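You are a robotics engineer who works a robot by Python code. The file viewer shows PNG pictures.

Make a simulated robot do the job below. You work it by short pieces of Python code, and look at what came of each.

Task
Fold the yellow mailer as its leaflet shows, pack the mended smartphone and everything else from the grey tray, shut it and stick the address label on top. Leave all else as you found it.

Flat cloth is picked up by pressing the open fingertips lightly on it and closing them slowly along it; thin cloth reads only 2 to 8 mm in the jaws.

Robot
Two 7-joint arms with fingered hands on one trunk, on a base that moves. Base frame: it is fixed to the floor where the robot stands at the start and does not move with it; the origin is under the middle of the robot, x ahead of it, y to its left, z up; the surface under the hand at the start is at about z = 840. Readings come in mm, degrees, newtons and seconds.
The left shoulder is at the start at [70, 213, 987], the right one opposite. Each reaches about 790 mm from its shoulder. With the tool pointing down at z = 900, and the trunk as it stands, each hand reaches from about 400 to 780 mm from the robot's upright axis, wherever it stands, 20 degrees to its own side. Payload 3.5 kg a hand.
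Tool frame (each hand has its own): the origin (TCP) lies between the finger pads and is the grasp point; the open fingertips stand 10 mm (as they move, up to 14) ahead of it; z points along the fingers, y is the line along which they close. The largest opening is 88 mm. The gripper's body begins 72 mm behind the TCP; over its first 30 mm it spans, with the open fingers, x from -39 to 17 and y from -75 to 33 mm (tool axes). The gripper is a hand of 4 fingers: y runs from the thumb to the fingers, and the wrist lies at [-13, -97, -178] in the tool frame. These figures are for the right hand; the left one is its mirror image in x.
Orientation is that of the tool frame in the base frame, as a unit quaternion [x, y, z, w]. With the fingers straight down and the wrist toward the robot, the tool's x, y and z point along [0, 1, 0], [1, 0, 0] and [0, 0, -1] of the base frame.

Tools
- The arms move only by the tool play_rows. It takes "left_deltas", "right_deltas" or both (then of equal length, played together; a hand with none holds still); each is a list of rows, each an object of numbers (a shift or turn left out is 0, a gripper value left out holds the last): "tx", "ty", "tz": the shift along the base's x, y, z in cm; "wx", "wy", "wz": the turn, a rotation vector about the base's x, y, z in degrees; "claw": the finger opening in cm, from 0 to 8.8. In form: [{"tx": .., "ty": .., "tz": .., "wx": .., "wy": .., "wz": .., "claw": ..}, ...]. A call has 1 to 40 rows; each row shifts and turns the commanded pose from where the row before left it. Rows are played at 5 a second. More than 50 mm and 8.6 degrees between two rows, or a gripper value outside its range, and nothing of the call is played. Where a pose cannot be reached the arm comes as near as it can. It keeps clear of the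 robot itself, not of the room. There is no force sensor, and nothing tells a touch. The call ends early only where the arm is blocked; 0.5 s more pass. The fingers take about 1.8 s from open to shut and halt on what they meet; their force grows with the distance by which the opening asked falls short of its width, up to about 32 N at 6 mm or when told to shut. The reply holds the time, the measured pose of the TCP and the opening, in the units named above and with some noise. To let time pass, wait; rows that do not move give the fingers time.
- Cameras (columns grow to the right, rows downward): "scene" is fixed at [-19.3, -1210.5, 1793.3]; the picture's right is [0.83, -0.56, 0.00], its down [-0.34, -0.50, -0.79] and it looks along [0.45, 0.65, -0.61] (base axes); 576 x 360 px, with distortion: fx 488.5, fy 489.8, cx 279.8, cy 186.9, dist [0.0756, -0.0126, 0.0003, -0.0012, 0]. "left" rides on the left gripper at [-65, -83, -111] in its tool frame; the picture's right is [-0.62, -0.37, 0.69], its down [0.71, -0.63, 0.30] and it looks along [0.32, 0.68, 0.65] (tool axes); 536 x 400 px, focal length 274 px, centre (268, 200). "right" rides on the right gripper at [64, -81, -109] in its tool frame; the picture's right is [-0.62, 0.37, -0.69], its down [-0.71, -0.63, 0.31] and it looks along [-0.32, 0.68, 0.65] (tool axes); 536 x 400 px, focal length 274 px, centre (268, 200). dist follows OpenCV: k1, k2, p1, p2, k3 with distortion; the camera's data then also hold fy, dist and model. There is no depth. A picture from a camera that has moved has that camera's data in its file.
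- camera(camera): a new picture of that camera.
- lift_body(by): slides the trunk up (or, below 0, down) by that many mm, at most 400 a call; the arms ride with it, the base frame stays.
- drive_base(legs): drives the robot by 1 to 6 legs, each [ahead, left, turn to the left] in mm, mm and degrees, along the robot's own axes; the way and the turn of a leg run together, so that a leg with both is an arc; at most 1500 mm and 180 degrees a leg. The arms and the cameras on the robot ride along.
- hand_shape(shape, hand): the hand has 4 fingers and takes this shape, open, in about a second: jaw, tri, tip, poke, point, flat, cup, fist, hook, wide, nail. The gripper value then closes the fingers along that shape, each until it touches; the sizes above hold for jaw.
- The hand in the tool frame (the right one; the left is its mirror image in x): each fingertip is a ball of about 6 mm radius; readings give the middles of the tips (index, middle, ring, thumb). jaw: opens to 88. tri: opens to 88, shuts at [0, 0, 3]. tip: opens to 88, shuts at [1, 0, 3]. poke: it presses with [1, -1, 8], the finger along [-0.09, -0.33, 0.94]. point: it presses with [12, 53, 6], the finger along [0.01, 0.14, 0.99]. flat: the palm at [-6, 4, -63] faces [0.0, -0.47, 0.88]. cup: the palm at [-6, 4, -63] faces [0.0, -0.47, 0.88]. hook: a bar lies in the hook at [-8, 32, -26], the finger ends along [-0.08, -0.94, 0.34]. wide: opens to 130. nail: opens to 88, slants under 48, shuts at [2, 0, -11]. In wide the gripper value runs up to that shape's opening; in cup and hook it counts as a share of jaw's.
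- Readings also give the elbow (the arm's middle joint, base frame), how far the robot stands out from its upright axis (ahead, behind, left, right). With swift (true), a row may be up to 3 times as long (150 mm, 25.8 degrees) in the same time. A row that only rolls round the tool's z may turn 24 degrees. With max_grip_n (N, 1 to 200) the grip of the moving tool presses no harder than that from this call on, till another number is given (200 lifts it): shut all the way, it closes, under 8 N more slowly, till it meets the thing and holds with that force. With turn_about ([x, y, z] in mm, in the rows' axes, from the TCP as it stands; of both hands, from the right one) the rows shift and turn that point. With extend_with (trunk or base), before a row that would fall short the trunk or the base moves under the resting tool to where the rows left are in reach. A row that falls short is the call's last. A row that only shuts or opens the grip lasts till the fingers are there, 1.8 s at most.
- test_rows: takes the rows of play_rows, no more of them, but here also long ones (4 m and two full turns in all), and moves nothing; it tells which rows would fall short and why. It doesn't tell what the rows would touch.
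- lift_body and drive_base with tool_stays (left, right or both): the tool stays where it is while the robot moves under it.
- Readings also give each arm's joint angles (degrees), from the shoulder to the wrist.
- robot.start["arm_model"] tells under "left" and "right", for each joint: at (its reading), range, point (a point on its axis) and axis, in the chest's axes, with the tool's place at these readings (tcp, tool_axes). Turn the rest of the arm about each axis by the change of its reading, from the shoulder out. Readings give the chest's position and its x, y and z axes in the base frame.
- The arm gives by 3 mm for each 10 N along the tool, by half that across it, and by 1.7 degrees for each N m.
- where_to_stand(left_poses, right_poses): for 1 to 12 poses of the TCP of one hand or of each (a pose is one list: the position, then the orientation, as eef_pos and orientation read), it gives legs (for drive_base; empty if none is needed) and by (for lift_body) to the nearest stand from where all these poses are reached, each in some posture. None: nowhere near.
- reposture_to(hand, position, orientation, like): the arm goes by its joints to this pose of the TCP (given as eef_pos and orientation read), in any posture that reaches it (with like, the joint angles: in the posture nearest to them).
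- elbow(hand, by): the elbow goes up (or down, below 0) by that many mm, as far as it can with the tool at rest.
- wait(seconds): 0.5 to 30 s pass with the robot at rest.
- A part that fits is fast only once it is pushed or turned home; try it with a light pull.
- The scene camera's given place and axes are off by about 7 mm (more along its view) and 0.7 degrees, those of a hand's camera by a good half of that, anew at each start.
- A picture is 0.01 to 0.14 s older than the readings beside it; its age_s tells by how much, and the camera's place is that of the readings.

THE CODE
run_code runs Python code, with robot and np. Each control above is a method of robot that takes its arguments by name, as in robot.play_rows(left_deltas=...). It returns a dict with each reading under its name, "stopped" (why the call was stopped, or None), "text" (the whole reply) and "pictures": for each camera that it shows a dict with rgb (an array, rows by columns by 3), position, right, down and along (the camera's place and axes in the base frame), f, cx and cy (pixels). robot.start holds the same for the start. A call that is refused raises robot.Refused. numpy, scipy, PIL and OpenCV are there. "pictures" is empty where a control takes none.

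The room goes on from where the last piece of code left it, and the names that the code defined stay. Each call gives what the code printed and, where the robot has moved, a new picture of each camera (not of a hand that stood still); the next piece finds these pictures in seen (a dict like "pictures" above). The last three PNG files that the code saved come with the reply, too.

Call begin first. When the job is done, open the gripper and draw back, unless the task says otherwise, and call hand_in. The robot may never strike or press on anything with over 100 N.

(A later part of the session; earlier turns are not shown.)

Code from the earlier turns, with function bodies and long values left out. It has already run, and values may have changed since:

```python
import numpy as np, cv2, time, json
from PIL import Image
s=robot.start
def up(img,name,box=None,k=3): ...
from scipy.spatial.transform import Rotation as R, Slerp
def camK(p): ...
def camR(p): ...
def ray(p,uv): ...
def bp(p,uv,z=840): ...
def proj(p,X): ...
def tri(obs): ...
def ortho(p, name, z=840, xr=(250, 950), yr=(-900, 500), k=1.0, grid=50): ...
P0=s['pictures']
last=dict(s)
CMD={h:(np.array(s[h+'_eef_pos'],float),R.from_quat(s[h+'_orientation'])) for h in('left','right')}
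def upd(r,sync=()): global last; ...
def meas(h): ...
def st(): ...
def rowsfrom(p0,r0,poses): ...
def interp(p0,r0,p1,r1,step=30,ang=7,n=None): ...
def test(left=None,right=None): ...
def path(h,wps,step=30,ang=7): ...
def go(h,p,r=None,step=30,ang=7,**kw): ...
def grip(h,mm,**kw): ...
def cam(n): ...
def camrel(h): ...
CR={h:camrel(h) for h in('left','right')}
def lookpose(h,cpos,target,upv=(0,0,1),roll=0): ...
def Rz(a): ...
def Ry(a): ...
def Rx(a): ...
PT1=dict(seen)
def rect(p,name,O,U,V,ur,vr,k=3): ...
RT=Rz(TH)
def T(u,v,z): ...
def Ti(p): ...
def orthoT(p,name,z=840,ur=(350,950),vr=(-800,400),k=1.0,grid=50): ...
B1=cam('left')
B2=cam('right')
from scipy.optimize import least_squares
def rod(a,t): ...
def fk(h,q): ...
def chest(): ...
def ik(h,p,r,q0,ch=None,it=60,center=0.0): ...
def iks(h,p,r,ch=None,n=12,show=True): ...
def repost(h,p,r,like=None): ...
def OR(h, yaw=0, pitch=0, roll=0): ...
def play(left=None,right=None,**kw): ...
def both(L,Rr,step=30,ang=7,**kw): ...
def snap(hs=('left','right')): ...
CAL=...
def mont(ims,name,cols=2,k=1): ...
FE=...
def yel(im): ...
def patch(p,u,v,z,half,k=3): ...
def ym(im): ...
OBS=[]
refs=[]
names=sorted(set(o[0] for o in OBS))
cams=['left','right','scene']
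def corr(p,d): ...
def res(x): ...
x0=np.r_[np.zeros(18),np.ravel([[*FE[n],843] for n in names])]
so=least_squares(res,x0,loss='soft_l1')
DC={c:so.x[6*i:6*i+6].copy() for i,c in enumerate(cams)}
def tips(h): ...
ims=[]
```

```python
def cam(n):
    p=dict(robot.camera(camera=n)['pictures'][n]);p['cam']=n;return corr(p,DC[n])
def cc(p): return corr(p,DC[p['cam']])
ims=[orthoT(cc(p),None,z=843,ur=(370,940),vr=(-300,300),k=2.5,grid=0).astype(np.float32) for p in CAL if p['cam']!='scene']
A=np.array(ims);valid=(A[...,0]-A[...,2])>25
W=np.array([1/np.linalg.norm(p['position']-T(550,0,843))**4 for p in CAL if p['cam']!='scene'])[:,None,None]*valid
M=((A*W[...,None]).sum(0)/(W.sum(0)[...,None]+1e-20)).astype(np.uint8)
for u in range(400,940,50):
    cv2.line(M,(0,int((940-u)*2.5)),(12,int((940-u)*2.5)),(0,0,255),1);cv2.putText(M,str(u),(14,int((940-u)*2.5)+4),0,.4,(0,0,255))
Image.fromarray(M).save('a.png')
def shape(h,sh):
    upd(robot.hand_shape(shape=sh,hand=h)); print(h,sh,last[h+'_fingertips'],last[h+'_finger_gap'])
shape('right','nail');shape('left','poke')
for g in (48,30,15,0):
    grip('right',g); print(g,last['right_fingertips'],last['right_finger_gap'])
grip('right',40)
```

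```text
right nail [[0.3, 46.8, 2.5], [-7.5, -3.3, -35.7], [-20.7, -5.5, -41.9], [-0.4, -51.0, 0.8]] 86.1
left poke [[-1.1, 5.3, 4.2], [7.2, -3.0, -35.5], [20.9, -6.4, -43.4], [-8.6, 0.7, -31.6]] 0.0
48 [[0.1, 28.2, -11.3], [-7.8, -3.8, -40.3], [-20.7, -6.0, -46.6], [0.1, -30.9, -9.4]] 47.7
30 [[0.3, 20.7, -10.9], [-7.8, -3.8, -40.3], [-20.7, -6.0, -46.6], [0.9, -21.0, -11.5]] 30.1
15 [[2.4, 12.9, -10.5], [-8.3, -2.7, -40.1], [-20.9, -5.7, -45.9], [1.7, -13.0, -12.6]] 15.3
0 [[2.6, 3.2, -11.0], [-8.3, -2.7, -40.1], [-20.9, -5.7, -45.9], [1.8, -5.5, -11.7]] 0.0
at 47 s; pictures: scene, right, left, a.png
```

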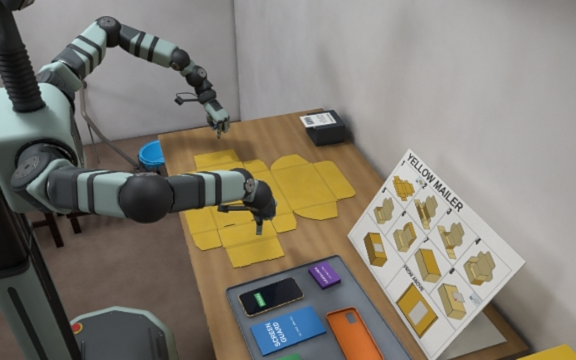

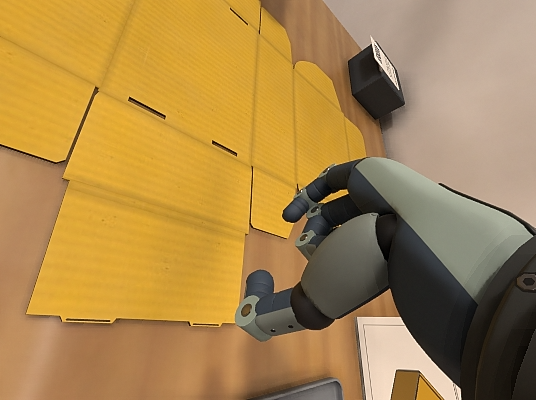

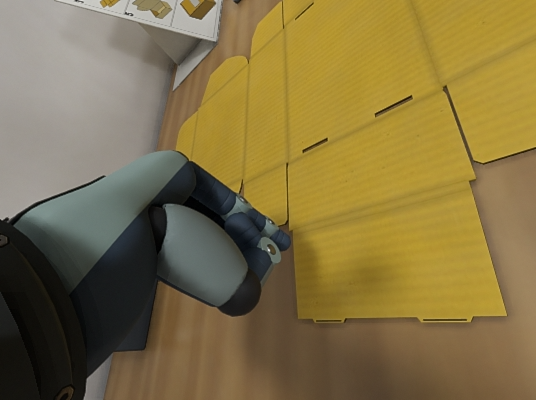

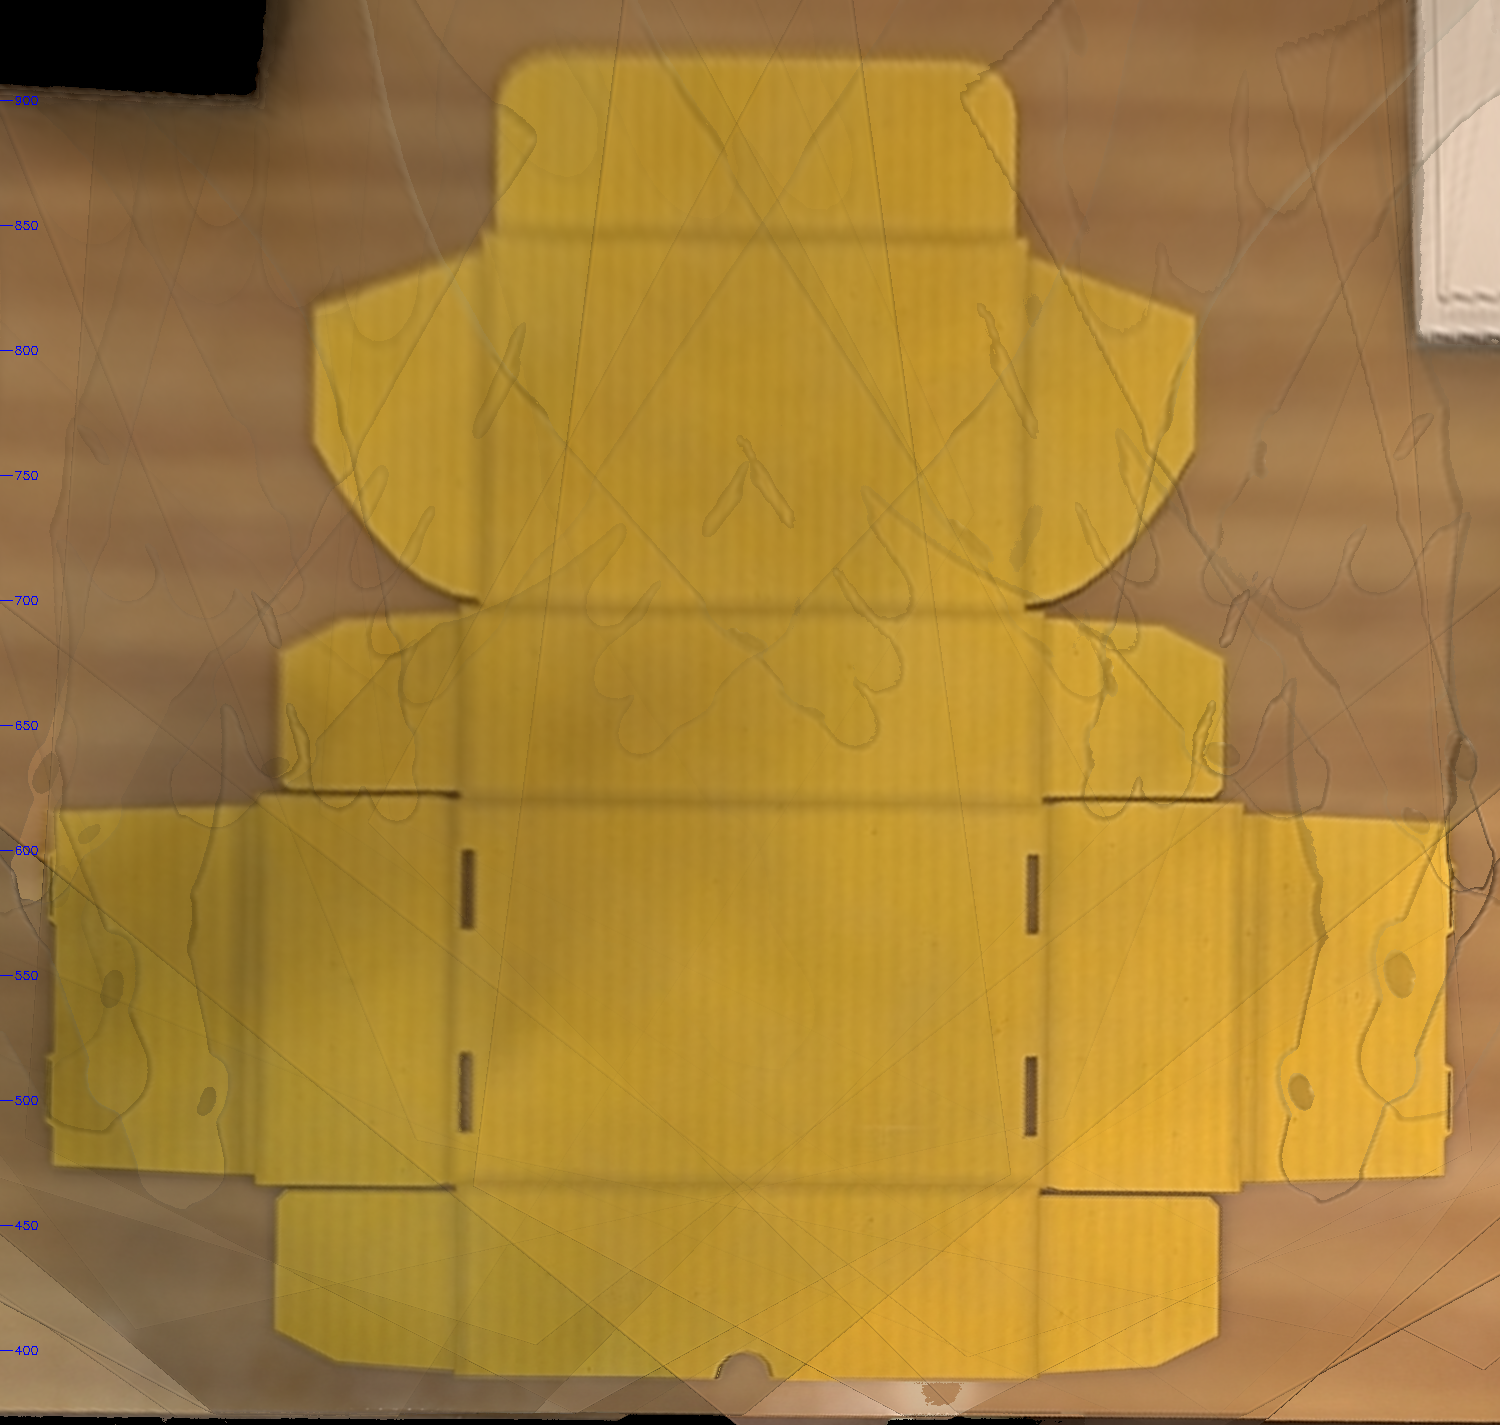

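```python
def profile(h,x=0,k=3):
    p=cam(h);t,r=meas(h)
    im=rect(p,None,t+r.apply([x,0,0]),r.apply([0,1,0]),r.apply([0,0,-1]),(-90,90),(-20,110),k).copy()
    for y in range(-80,90,20):
        cv2.line(im,((y+90)*k,0),((y+90)*k,im.shape[0]),(0,255,255),1);cv2.putText(im,str(y),((y+90)*k+2,10),0,.35,(255,255,255))
    for z in range(0,-110,-20):
        cv2.line(im,(0,(110+z)*k),(im.shape[1],(110+z)*k),(0,255,255),1);cv2.putText(im,str(z),(2,(110+z)*k-2),0,.35,(255,255,255))
    for f in last[h+'_fingertips']: cv2.circle(im,(int((f[1]+90)*k),int((110+f[2])*k)),6*k,(255,0,0),1)
    return im
ims=[]
for g in(48,10):
    grip('right',g); ims.append(profile('right',2))
for sh in('poke','point','flat','hook','wide','tip'):
    shape('right',sh); ims.append(profile('right',5))
shape('right','jaw');ims.append(profile('right',3));grip('right',0);print(last['right_fingertips']);ims.append(profile('right',3))
mont(ims,'a.png',cols=3)
```

```text
right poke [[2.1, 6.3, 4.6], [-6.7, -2.9, -35.8], [-21.3, -6.6, -42.2], [9.5, 0.8, -31.7]] 0.0
right point [[12.5, 55.0, -0.7], [-7.6, -5.6, -45.6], [-20.9, -7.8, -49.8], [15.3, 28.1, -23.1]] 0.0
right flat [[10.5, 78.6, -18.8], [-8.6, 84.7, -11.3], [-28.2, 77.2, -15.0], [35.2, 47.8, -39.7]] 80.5
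right hook [[6.6, 29.3, -13.8], [-8.9, 33.0, -7.5], [-24.4, 28.9, -10.6], [39.6, 40.9, -34.6]] 40.1
right wide [[6.2, 69.4, -11.5], [-8.8, 69.0, -9.1], [-23.1, 68.2, -12.2], [5.7, -67.5, -8.9]] 108.5
right tip [[-1.0, 51.0, 2.4], [-6.5, -1.6, -35.6], [-22.3, -5.4, -42.8], [1.1, -50.8, 0.9]] 87.2
right jaw [[5.1, 47.8, 2.7], [-9.0, 45.2, 2.1], [-23.2, 44.1, 1.3], [-0.4, -50.0, 1.5]] 84.8
[[5.4, 26.8, 4.1], [-8.9, 3.3, 4.1], [-22.6, 2.5, 0.5], [-0.8, -3.6, 3.3]]
at 62 s; pictures: scene, right, a.png
```

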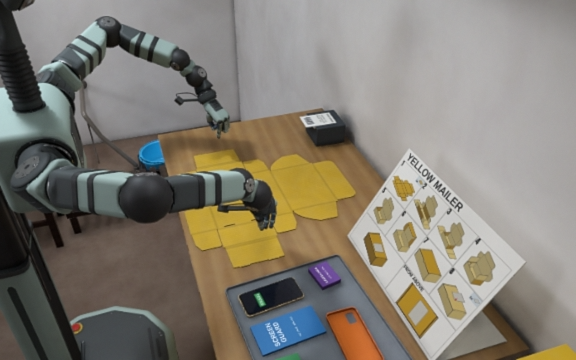

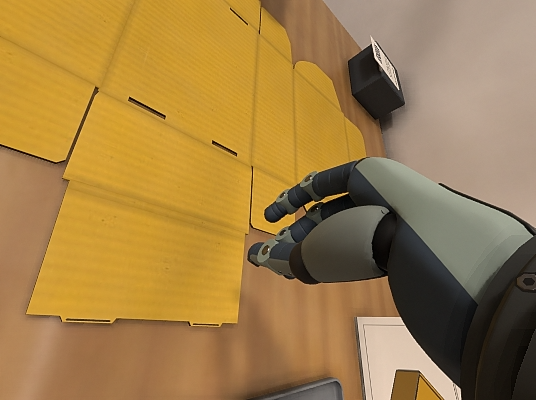

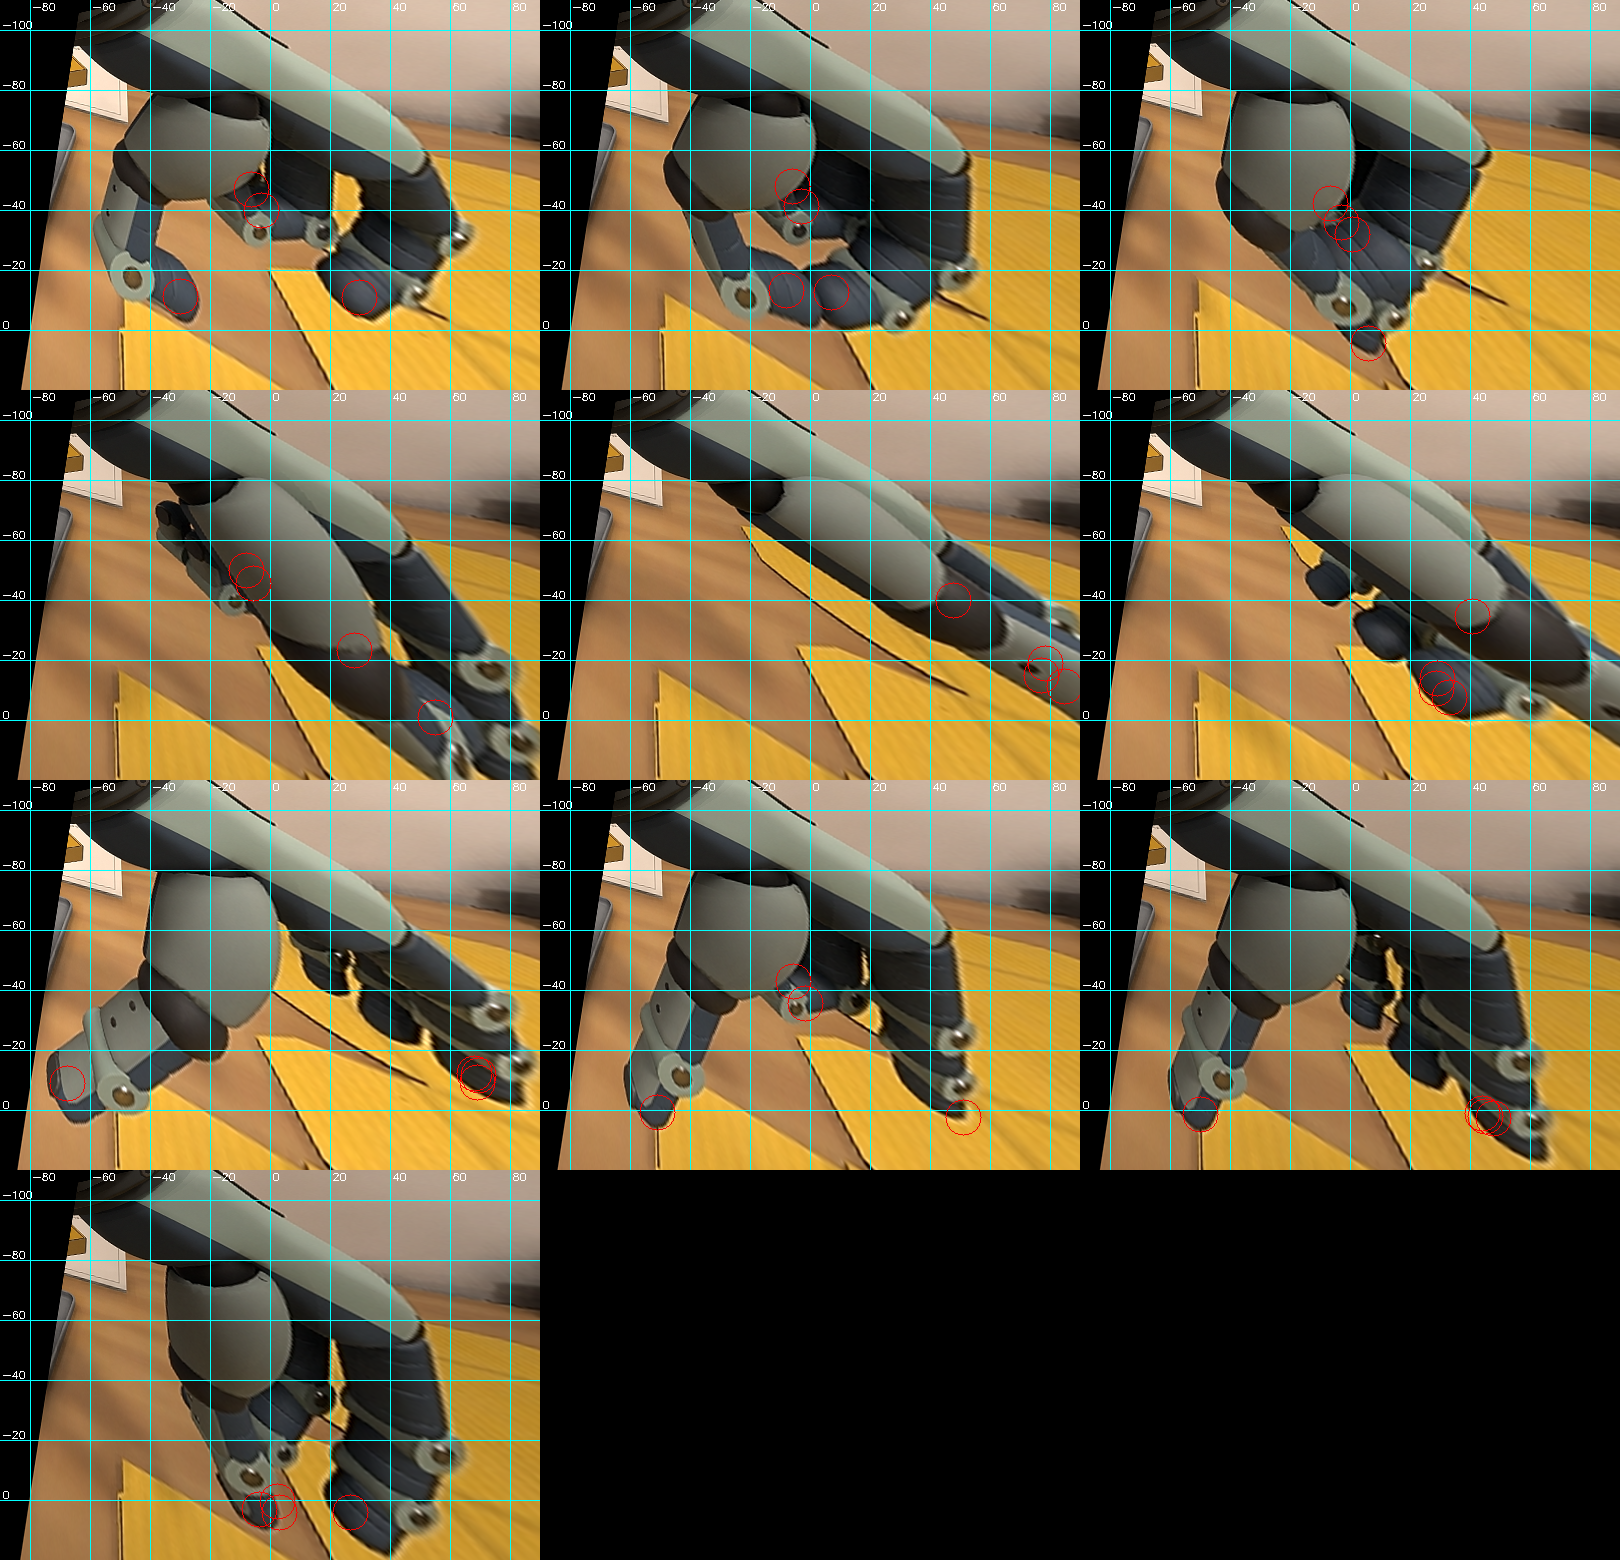

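```python
BX=dict(u=542.8,v=0.0,a=-0.45,z=840.0)
def RB(): return RT*Rz(BX['a'])
def B(x,y,z): return T(BX['u'],BX['v'],BX['z'])+RB().apply([x,y,z])
def Bi(p): return RB().inv().apply(np.array(p,float)-T(BX['u'],BX['v'],BX['z']))
def OB(h,yaw=0,pitch=0,roll=0): return Rz(BX['a'])*OR(h,yaw,pitch,roll)
ANG=dict(F=0,Bk=0,FL=0,FR=0,BL=0,BR=0,SL=0,SR=0,SL1=0,SR1=0,SL2=0,SR2=0,Lid=0,DL=0,DR=0,Tk=0)
def hinge(M,p,ax,a):
    H=np.eye(4);Rm=rod(np.array(ax,float),np.radians(a));H[:3,:3]=Rm;H[:3,3]=np.array(p)-Rm@np.array(p);return M@H
def model(A=None):
    A={**ANG,**(A or {})};I=np.eye(4);hz=2.0;P={}
    def add(n,M,pts): P[n]=(M,np.array([(M@[x,y,hz,1])[:3] for x,y in pts]))
    add('base',I,[(-77.2,-118),(77.2,-118),(77.2,118),(-77.2,118)])
    F=hinge(I,(-77.2,0,hz),(0,1,0),A['F']);add('F',F,[(-77.2,-116),(-153.6,-116),(-153.6,116),(-77.2,116)])
    K=hinge(I,(77.2,0,hz),(0,-1,0),A['Bk']);add('Bk',K,[(77.2,-116),(154,-116),(154,116),(77.2,116)])
    L=hinge(K,(154,0,hz),(0,-1,0),A['Lid']);add('Lid',L,[(154,-108.5),(302.3,-108.5),(302.3,108.5),(154,108.5)])
    Tk=hinge(L,(302.3,0,hz),(0,-1,0),A['Tk']);add('Tk',Tk,[(302.3,-103.5),(356,-103.5),(369,-98),(374,-86),(374,86),(369,98),(356,103.5),(302.3,103.5)])
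    for S,g in(('L',1),('R',-1)):
        add('F'+S,hinge(F,(0,g*116,hz),(g,0,0),A['F'+S]),[(-80,g*116),(-80,g*188.8),(-135.5,g*188.8),(-148,g*165),(-151,g*116)])
        add('B'+S,hinge(K,(0,g*116,hz),(g,0,0),A['B'+S]),[(80,g*116),(80,g*188.8),(135.5,g*188.8),(148,g*165),(151,g*116)])
        add('D'+S,hinge(L,(0,g*108.5,hz),(g,0,0),A['D'+S]),[(156,g*108.5),(163,g*130),(186,g*155),(219,g*176),(272,g*176),(296,g*108.5)])
        M=hinge(I,(0,g*118,hz),(g,0,0),A['S'+S]);add('S'+S,M,[(-77.5,g*118),(-77.5,g*196.5),(77.5,g*196.5),(77.5,g*118)])
        M=hinge(M,(0,g*196.5,hz),(g,0,0),A['S'+S+'1']);add('S'+S+'1',M,[(-73.5,g*196.5),(-73.5,g*203.5),(73.5,g*203.5),(73.5,g*196.5)])
        M=hinge(M,(0,g*203.5,hz),(g,0,0),A['S'+S+'2']);add('S'+S+'2',M,[(-73.5,g*203.5),(-71,g*278),(71,g*278),(73.5,g*203.5)])
    return P
def overlay(p,A=None,k=2,box=None,only=None,col=(255,0,0)):
    im=cv2.resize(p['rgb'],None,fx=k,fy=k,interpolation=cv2.INTER_CUBIC)
    for n,(M,pts) in model(A).items():
        if only is not None and n not in only: continue
        W=np.array([B(*q) for q in pts])
        for a,b in zip(W,np.roll(W,-1,0)):
            uv=proj(p,np.linspace(a,b,12))
            for c,d in zip(uv[:-1],uv[1:]):
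                if min(c.min(),d.min())>-2000: cv2.line(im,tuple(np.round((c+.5)*k-.5).astype(int)),tuple(np.round((d+.5)*k-.5).astype(int)),col,1,cv2.LINE_AA)
    if box: im=im[box[1]*k:box[3]*k,box[0]*k:box[2]*k]
    return im
def sv(im,n): Image.fromarray(im).save(n)
SB=(160,90,380,290)
def tp(h,off,X,r): return (np.array(X,float)-r.apply(off),r)
POKE={'left':np.array([-1.1,5.3,4.2]),'right':np.array([2.1,6.3,4.6])}
shape('right','nail');grip('right',48)
rl=OB('left',70,10)
play(left=path('left',[tp('left',POKE['left'],B(30,60,60),rl),tp('left',POKE['left'],B(30,60,18),rl)]))
def probe(h,d,n,step,thr=1.5,fi=0):
    d=np.array(d,float);out=[]
    for i in range(n):
        go(h,CMD[h][0]+d*step)
        e=(CMD[h][0]-meas(h)[0])@d
        print(i,'err',round(e,1),'tip',np.round(Bi(tips(h)[fi]),1),last[h+'_fingertips'][fi])
        if e>thr:break
probe('left',(0,0,-1),10,1.5,1.5)
```

```text
right nail [[1.2, 48.1, 2.3], [-8.0, -4.5, -37.4], [-20.7, -7.2, -45.1], [0.3, -47.5, 2.0]] 81.9
0 err -0.1 tip [26.9 65.5 17.3] [-1.9, 0.8, 2.5]
1 err 0.1 tip [27.4 65.  16. ] [-1.9, 0.8, 2.5]
2 err 0.9 tip [27.  64.8 15.3] [-1.9, 0.8, 2.5]
3 err 0.1 tip [27.4 64.4 13. ] [-1.9, 0.8, 2.5]
4 err -0.5 tip [28.  65.8 10.9] [-1.9, 0.8, 2.5]
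5 err -0.4 tip [27.7 63.9  9.5] [-1.9, 0.8, 2.5]
6 err 0.6 tip [28.  64.1  9. ] [-1.9, 0.8, 2.5]
7 err 1.6 tip [28.1 64.6  8.2] [-1.7, 0.1, 2.7]
at 73 s; pictures: scene, right, left
```

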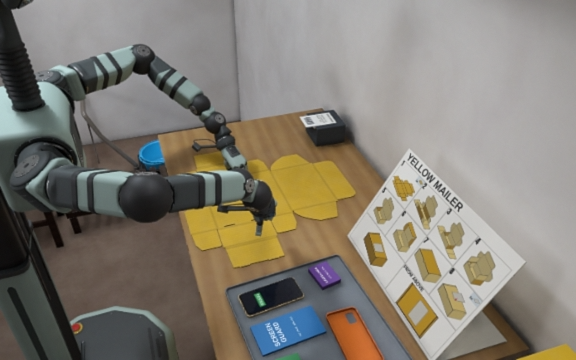

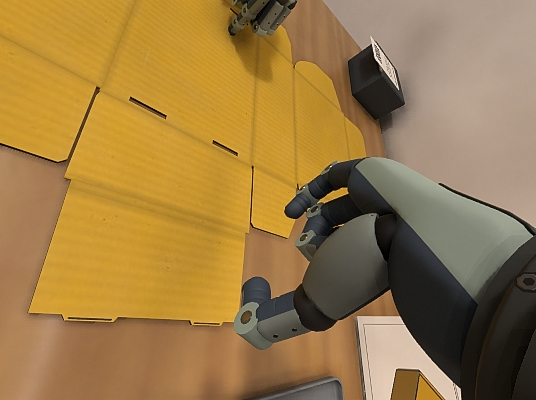

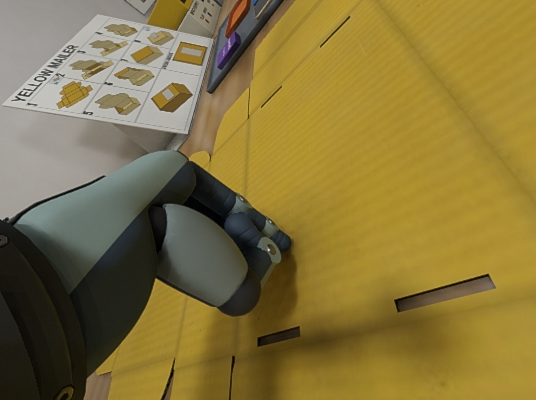

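```python
print(last['right_fingertips'])
TH48=np.array([0.1,-30.9,-9.5])
for yaw,pit in((0,12),(20,12),(35,12)):
    rr=OB('right',yaw,pit);print(yaw,pit);iks('right',*tp('right',TH48,B(-163,-50,8),rr))
rr=OB('right',20,12)
print(test(right=path('right',[tp('right',TH48,B(-163,-50,90),rr),tp('right',TH48,B(-163,-50,20),rr)])))
```

```text
[[-0.4, 30.9, -10.3], [-8.6, -3.3, -39.6], [-21.6, -7.3, -47.0], [0.4, -30.0, -10.9]]
0 12
right [ 74.  24.  53. 131. -42. 100. -97.] margin 13 elbow T [ 365. -317. 1078.] wrist [321. -61. 963.]
right [ 62.  31.  71. 131. -17.  99. -90.] margin 13 elbow T [ 332. -346. 1036.] wrist [321. -61. 963.]
right [-11. -16. 134. 129. -83.  43. 117.] margin 1 elbow T [  67. -116.  895.] wrist [321. -61. 963.]
20 12
right [103.  -2.  45. 132.  67.  64.  28.] margin 12 elbow T [ 391. -186. 1220.] wrist [329. -80. 963.]
right [ 42.  39. 103. 133.  26.  79. -87.] margin 11 elbow T [ 270. -383.  991.] wrist [329. -80. 963.]
right [  48.   40.   85.  134.  -16.   78. -116.] margin 10 elbow T [ 281. -387. 1007.] wrist [329. -80. 963.]
right [ -1.   5. 127. 132. -77.  66. 130.] margin 7 elbow T [ 114. -221.  875.] wrist [329. -80. 963.]
35 12
right [ 89.  34.  53. 133.   9.  60. -70.] margin 11 elbow T [ 358. -364. 1147.] wrist [339. -92. 963.]
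right [103.  21.  35. 133.  -1.  60. -58.] margin 11 elbow T [ 381. -306. 1211.] wrist [339. -92. 963.]
every row is in reach
right fingertips at the last pose, as now bent (base frame): [[414.0, -141.0, 874.0], [376.0, -152.0, 896.0], [372.0, -165.0, 903.0], [355.0, -146.0, 862.0]]
at 73 s; pictures: scene
```

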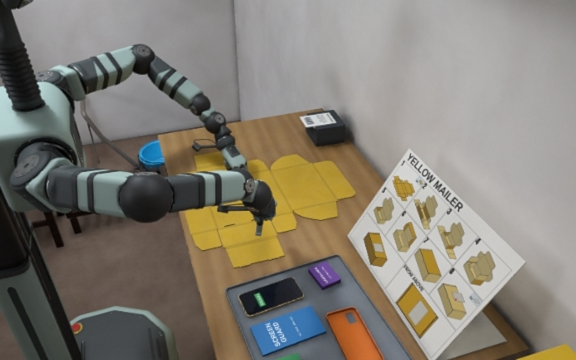

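```python
TH48=np.array([0.4,-30,-10.9])
play(right=path('right',[tp('right',TH48,B(-165,-50,90),rr),tp('right',TH48,B(-165,-50,18),rr)]))
probe('right',(0,0,-1),10,1.5,1.0,fi=3); st()
up(cam('right')['rgb'],'a.png',box=(150,150,400,400),k=4)
```

```text
0 err 0.2 tip [-165.1  -50.3   16.7] [0.4, -30.0, -10.9]
1 err 0.5 tip [-165.7  -49.3   15.5] [0.4, -30.0, -10.9]
2 err 1.3 tip [-164.   -49.9   14.8] [0.4, -30.0, -10.9]
left [570.4 -83.6 851.7] err [0.6 1.  2.5] 0.2 gap 0.0 poke q [95.4, 33.5, 53.0, 86.0, 9.2, -17.5, -97.0] elb [437.2, 247.8, 1174.6]
right [ 384.5 -142.7  850.4] err [ 1.  -0.1  1.3] 0.1 gap 48.1 nail q [108.5, -9.3, 41.0, 133.8, 65.5, 62.2, 36.1] elb [327.9, -245.3, 1236.9]
t 77.2 base [27.0, -12.3, -15.0] chest [30.0, -13.5, 1171.0]
at 77 s; pictures: scene, right, a.png
```

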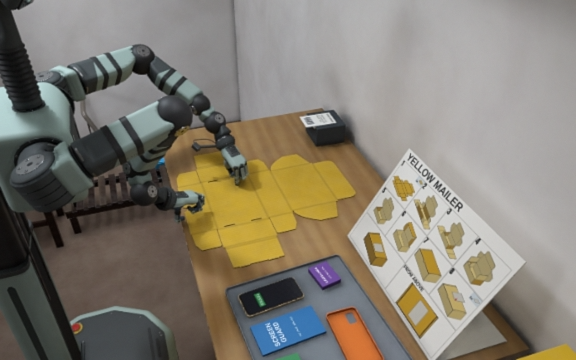

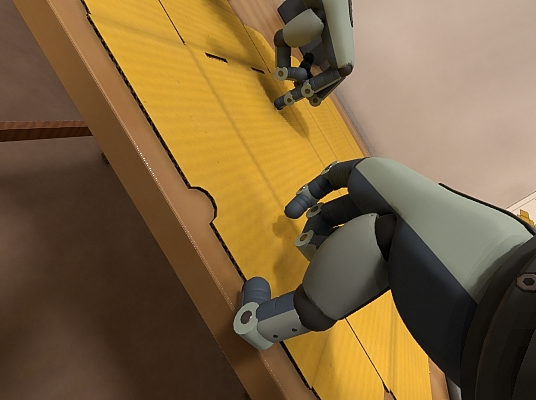

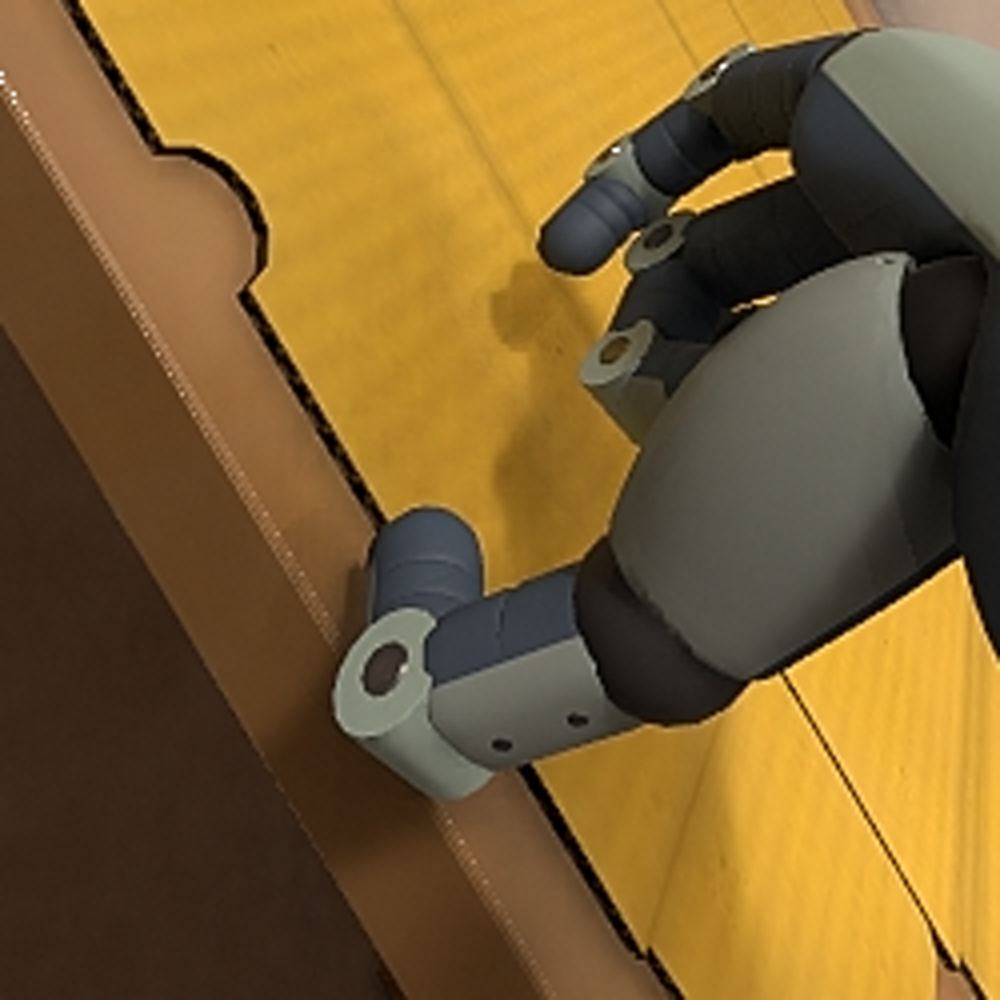

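```python
def avg(h,n=6):
    ps=[]
    for i in range(n):
        r=robot.camera(camera=h); upd(r); ps.append(last[h+'_eef_pos'])
    return np.mean(ps,0),np.std(ps,0)
print(avg('right'),CMD['right'][0]); print(last['text'][:300])
probe('right',(0,0,-1),6,1.5,2.2,fi=3)
up(cam('right')['rgb'],'a.png',box=(150,150,400,400),k=4)
```

```text
(array([ 384.5, -142.7,  850.4]), array([0.00000000e+00, 2.84217094e-14, 0.00000000e+00])) [ 383.49000291 -142.61567565  849.07554188]
taken
0 err 1.0 tip [-164.5  -50.8   13. ] [0.4, -30.0, -10.9]
1 err 0.1 tip [-164.6  -51.5   10.6] [0.4, -30.0, -10.9]
2 err 0.3 tip [-165.2  -51.6    9.3] [0.4, -30.0, -10.9]
3 err 1.3 tip [-165.2  -51.1    8.8] [0.4, -30.0, -10.9]
4 err 1.9 tip [-165.2  -51.8    7.9] [0.4, -30.0, -10.9]
5 err 0.9 tip [-164.6  -49.4    5.4] [0.4, -30.0, -10.9]
at 81 s; pictures: scene, right, a.png
```

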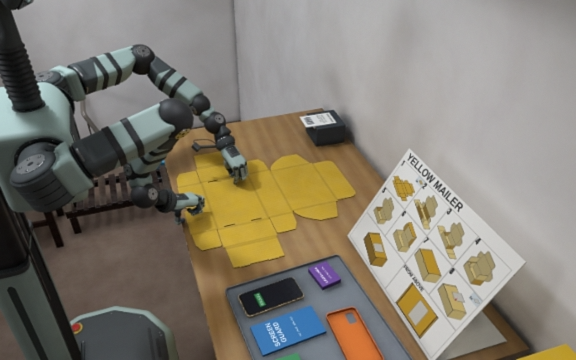

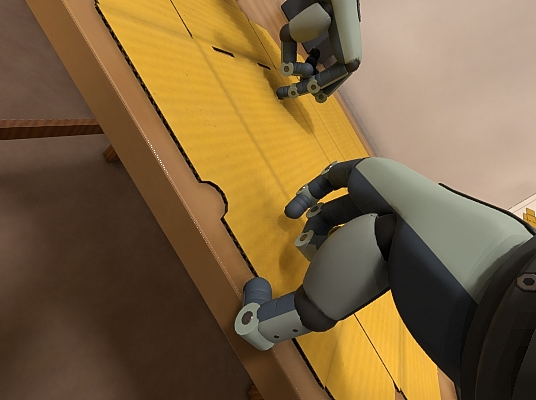

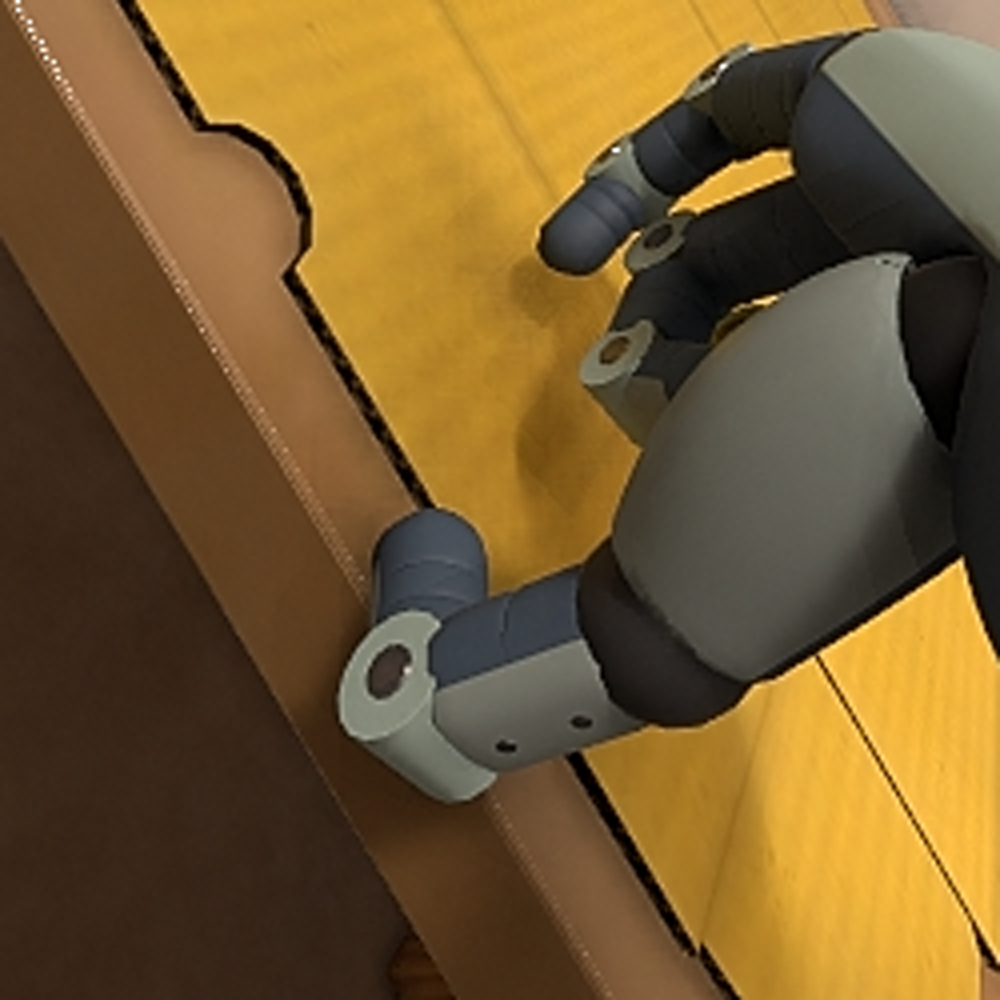

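```python
ims=[]
for i in range(4):
    go('right',CMD['right'][0]+RB().apply([4,0,0]),step=2)
    print(np.round(Bi(tips('right')[3]),1),np.round(RB().inv().apply(meas('right')[0]-CMD['right'][0]),1),last['right_fingertips'][3])
    ims.append(cam('right')['rgb'][130:400,130:400])
mont(ims,'a.png',k=2.5)
```

```text
[-163.1  -50.5    6.3] [-0.5 -0.   2.5] [0.7, -31.8, -10.6]
[-160.4  -51.5    5.6] [-1.8 -1.1  1.7] [0.7, -31.8, -10.6]
[-153.7  -53.2    7.2] [-0.6 -2.2  2.3] [-0.3, -30.3, -11.4]
[-150.1  -51.2    7. ] [-1.  -0.3  2.1] [-0.3, -30.3, -11.4]
at 84 s; pictures: scene, right, a.png
```

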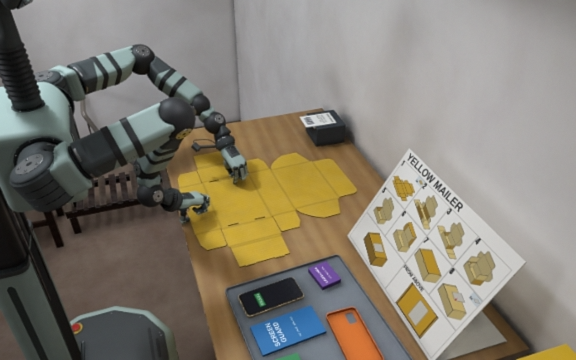

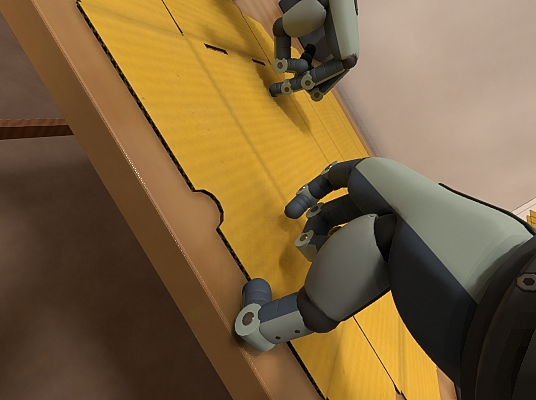

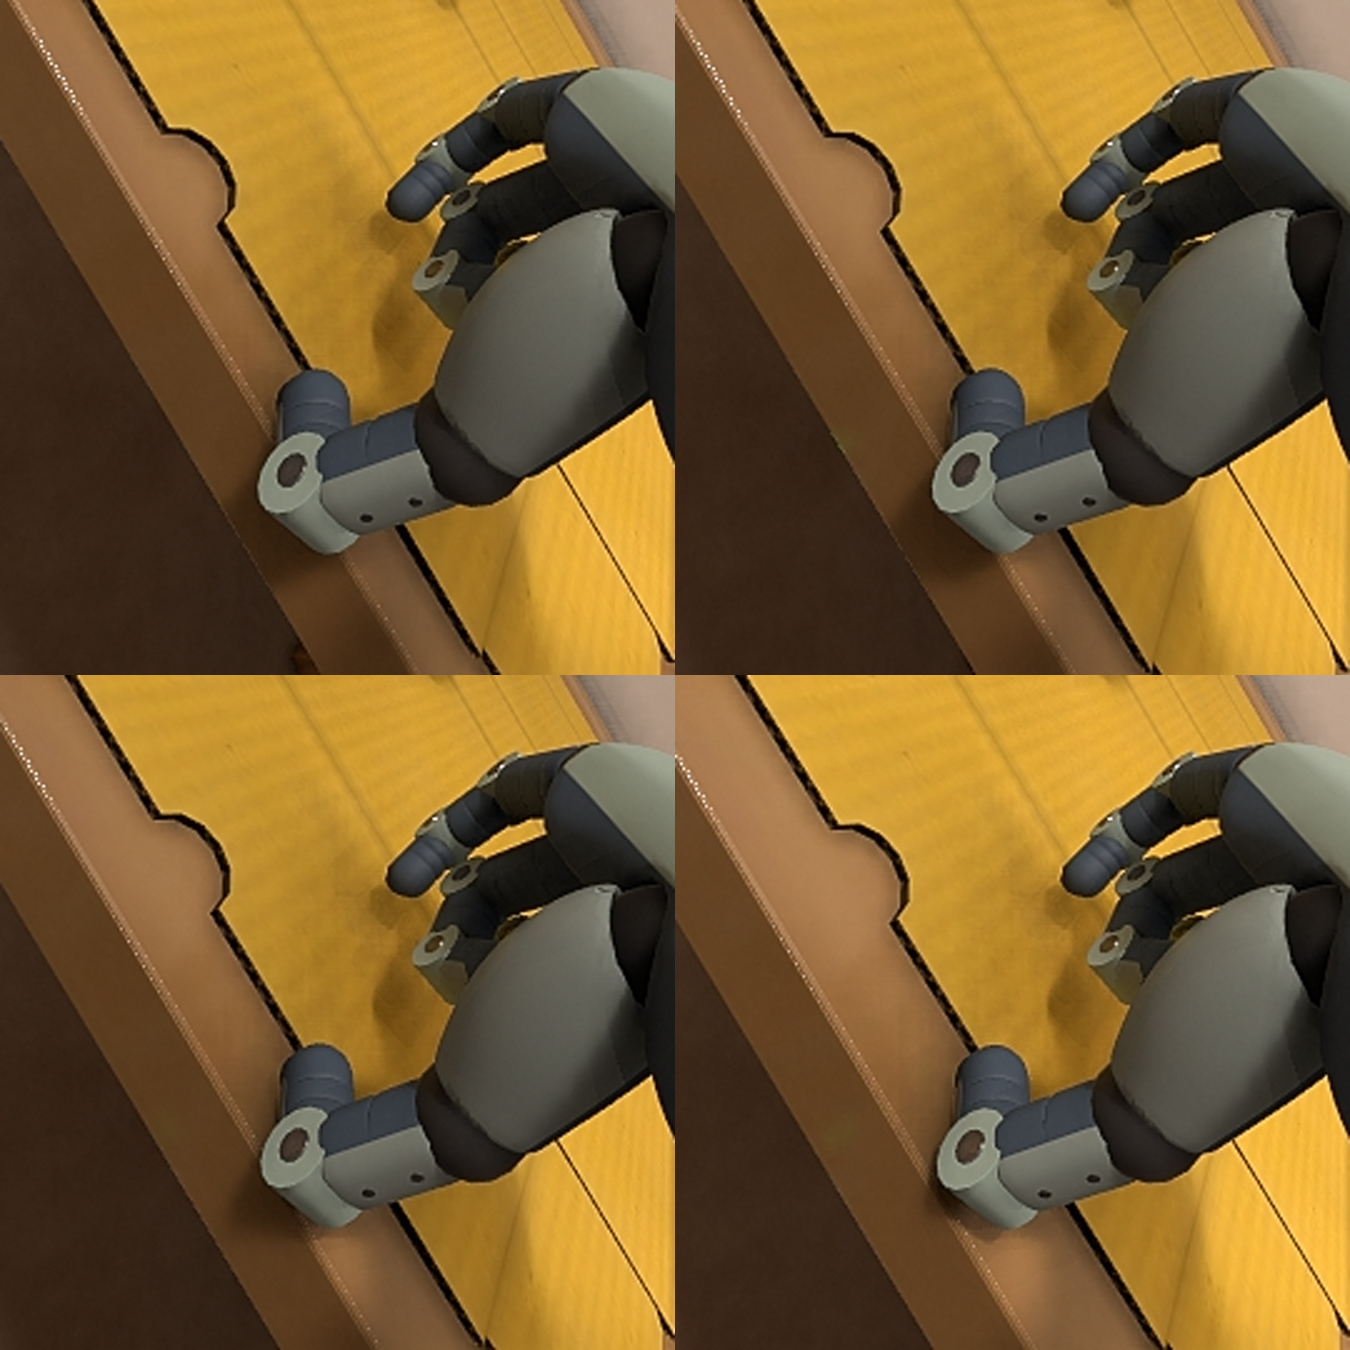

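```python
go('right',CMD['right'][0]+RB().apply([-4,0,6]));
both([(T(540,180,1000),OR('left',60,0))],[(T(450,-150,950),OR('right',20,0)),(T(520,-120,1000),OR('right',40,0))])
shape('left','nail');grip('left',48); 
c=cam('right')
X=bp(c,(130,110),1020) ; print(Ti(c['position']),Ti(X),Ti(ray(c,(130,110))[0]))
st()
```

```text
left nail [[-0.4, 45.1, 3.3], [7.3, -2.9, -39.7], [21.2, -5.7, -46.3], [-0.4, -48.6, 1.7]] 79.1
[ 405.57762923 -125.60346269 1114.71582007] [ 446.58864238  -59.98752028 1020.        ] [ 0.33531835  0.53649564 -0.77442497]
left [567.8  35.  999.2] err [-0.4  0.9 -0.8] 0.1 gap 48.2 nail q [126.7, 50.1, 49.7, 103.2, 34.6, -22.8, -87.5] elb [372.1, 331.5, 1274.9]
right [ 470.4 -251.1  999.3] err [-0.8 -0.6 -0.7] 0.3 gap 47.4 nail q [138.8, 32.7, 35.4, 117.8, 21.9, -1.4, -48.7] elb [186.5, -426.4, 1342.4]
t 91.3 base [27.0, -12.3, -15.0] chest [29.5, -15.0, 1168.1]
at 91 s; pictures: scene, right, left
```

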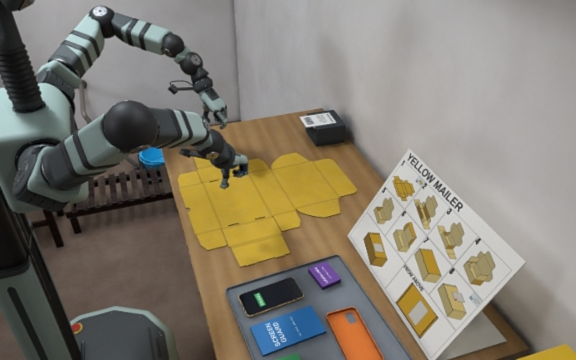

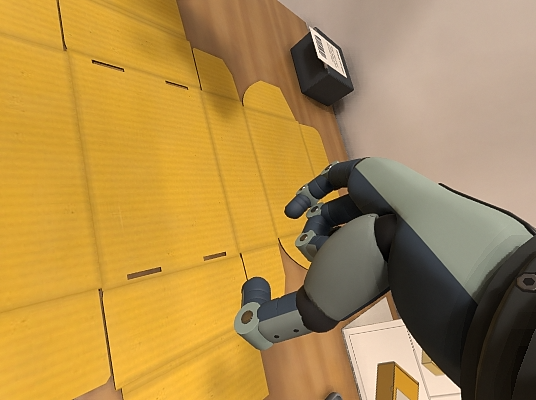

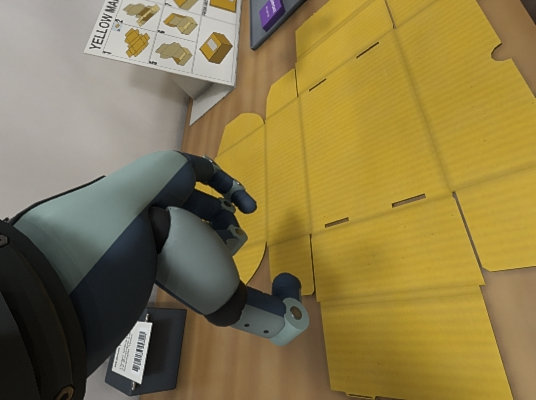

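```python
rr=OR('right',40,30); pr_=T(520,-130,960)
cp=pr_+rr.apply(CR['right'][0]); Rc=rr.as_matrix()@CR['right'][1]
d=Rc@np.array([(200-268)/274,(70-200)/274,1]);d/=np.linalg.norm(d);print(Ti(cp),Ti(d))
X=cp+d*170; print(Ti(X),np.linalg.norm(X-pr_))
rl=OR('left',50,0)
print(test(right=[(pr_,rr)]),test(left=[(X,rl)]))
```

```text
[ 383.81980813 -161.9686119  1013.97076242] [ 0.65523849  0.74454662 -0.12772179]
[495.21035178 -35.39568725 992.25805805] 102.98099319336082
every row is in reach
right fingertips at the last pose, as now bent (base frame): [[487.0, -251.0, 984.0], [451.0, -278.0, 993.0], [451.0, -292.0, 998.0], [440.0, -274.0, 955.0]] every row is in reach
left fingertips at the last pose, as now bent (base frame): [[482.0, -189.0, 1003.0], [474.0, -156.0, 1032.0], [486.0, -147.0, 1038.0], [456.0, -133.0, 1003.0]]
at 91 s; pictures: scene
```

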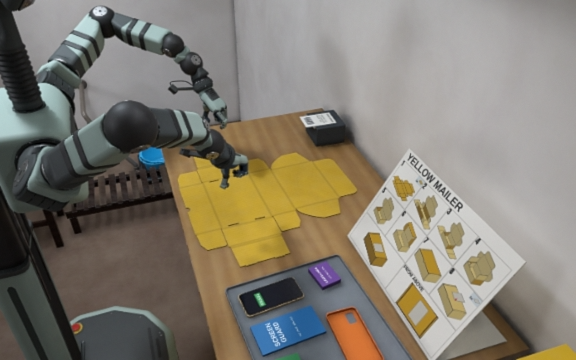

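```python
go('right',pr_,rr)
X=T(500,-5,1015)
go('left',X,rl)
def profile2(h='left',o='right',x=0,k=5,yr=(-70,70),zr=(-20,70)):
    p=cam(o);t,r=meas(h)
    im=rect(p,None,t+r.apply([x,0,0]),r.apply([0,1,0]),r.apply([0,0,-1]),yr,zr,k).copy();ov=im.copy()
    for y in range(-80,90,10):
        cv2.line(ov,((y-yr[0])*k,0),((y-yr[0])*k,im.shape[0]),(0,255,255),1);cv2.putText(im,str(y),((y-yr[0])*k+2,10),0,.35,(255,0,0))
    for z in range(10,-110,-10):
        cv2.line(ov,(0,(zr[1]+z)*k),(im.shape[1],(zr[1]+z)*k),(0,255,255),1);cv2.putText(im,str(z),(2,(zr[1]+z)*k-2),0,.35,(255,0,0))
    im=cv2.addWeighted(ov,.3,im,.7,0)
    for f in last[h+'_fingertips']: cv2.circle(im,(int((f[1]-yr[0])*k),int((zr[1]+f[2])*k)),6*k,(255,0,0),1)
    return im
ims=[]
for g in(60,48,35,20,8,0):
    grip('left',g);upd(robot.wait(seconds=.5));ims.append(profile2());print(g,last['left_fingertips'])
mont(ims,'a.png')
```

```text
60 [[-0.3, 35.8, -3.4], [7.7, -3.2, -39.7], [21.2, -5.7, -46.3], [-0.1, -37.3, -4.4]]
48 [[0.3, 30.0, -10.5], [6.8, -3.4, -39.2], [20.9, -5.7, -45.9], [-1.0, -29.8, -10.9]]
35 [[-1.3, 23.9, -11.3], [6.1, -3.2, -39.8], [20.9, -5.7, -45.9], [-0.5, -23.9, -11.9]]
20 [[-1.5, 15.8, -9.2], [6.7, -3.2, -38.5], [20.9, -5.7, -45.9], [-2.2, -17.0, -12.2]]
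8 [[-2.7, 9.9, -10.1], [7.0, -3.0, -40.5], [20.6, -6.5, -47.3], [-2.3, -11.3, -11.6]]
0 [[-3.5, 2.6, -11.5], [7.0, -3.2, -45.2], [21.1, -5.3, -51.1], [-2.3, -4.0, -11.5]]
at 104 s; pictures: scene, right, left, a.png
```

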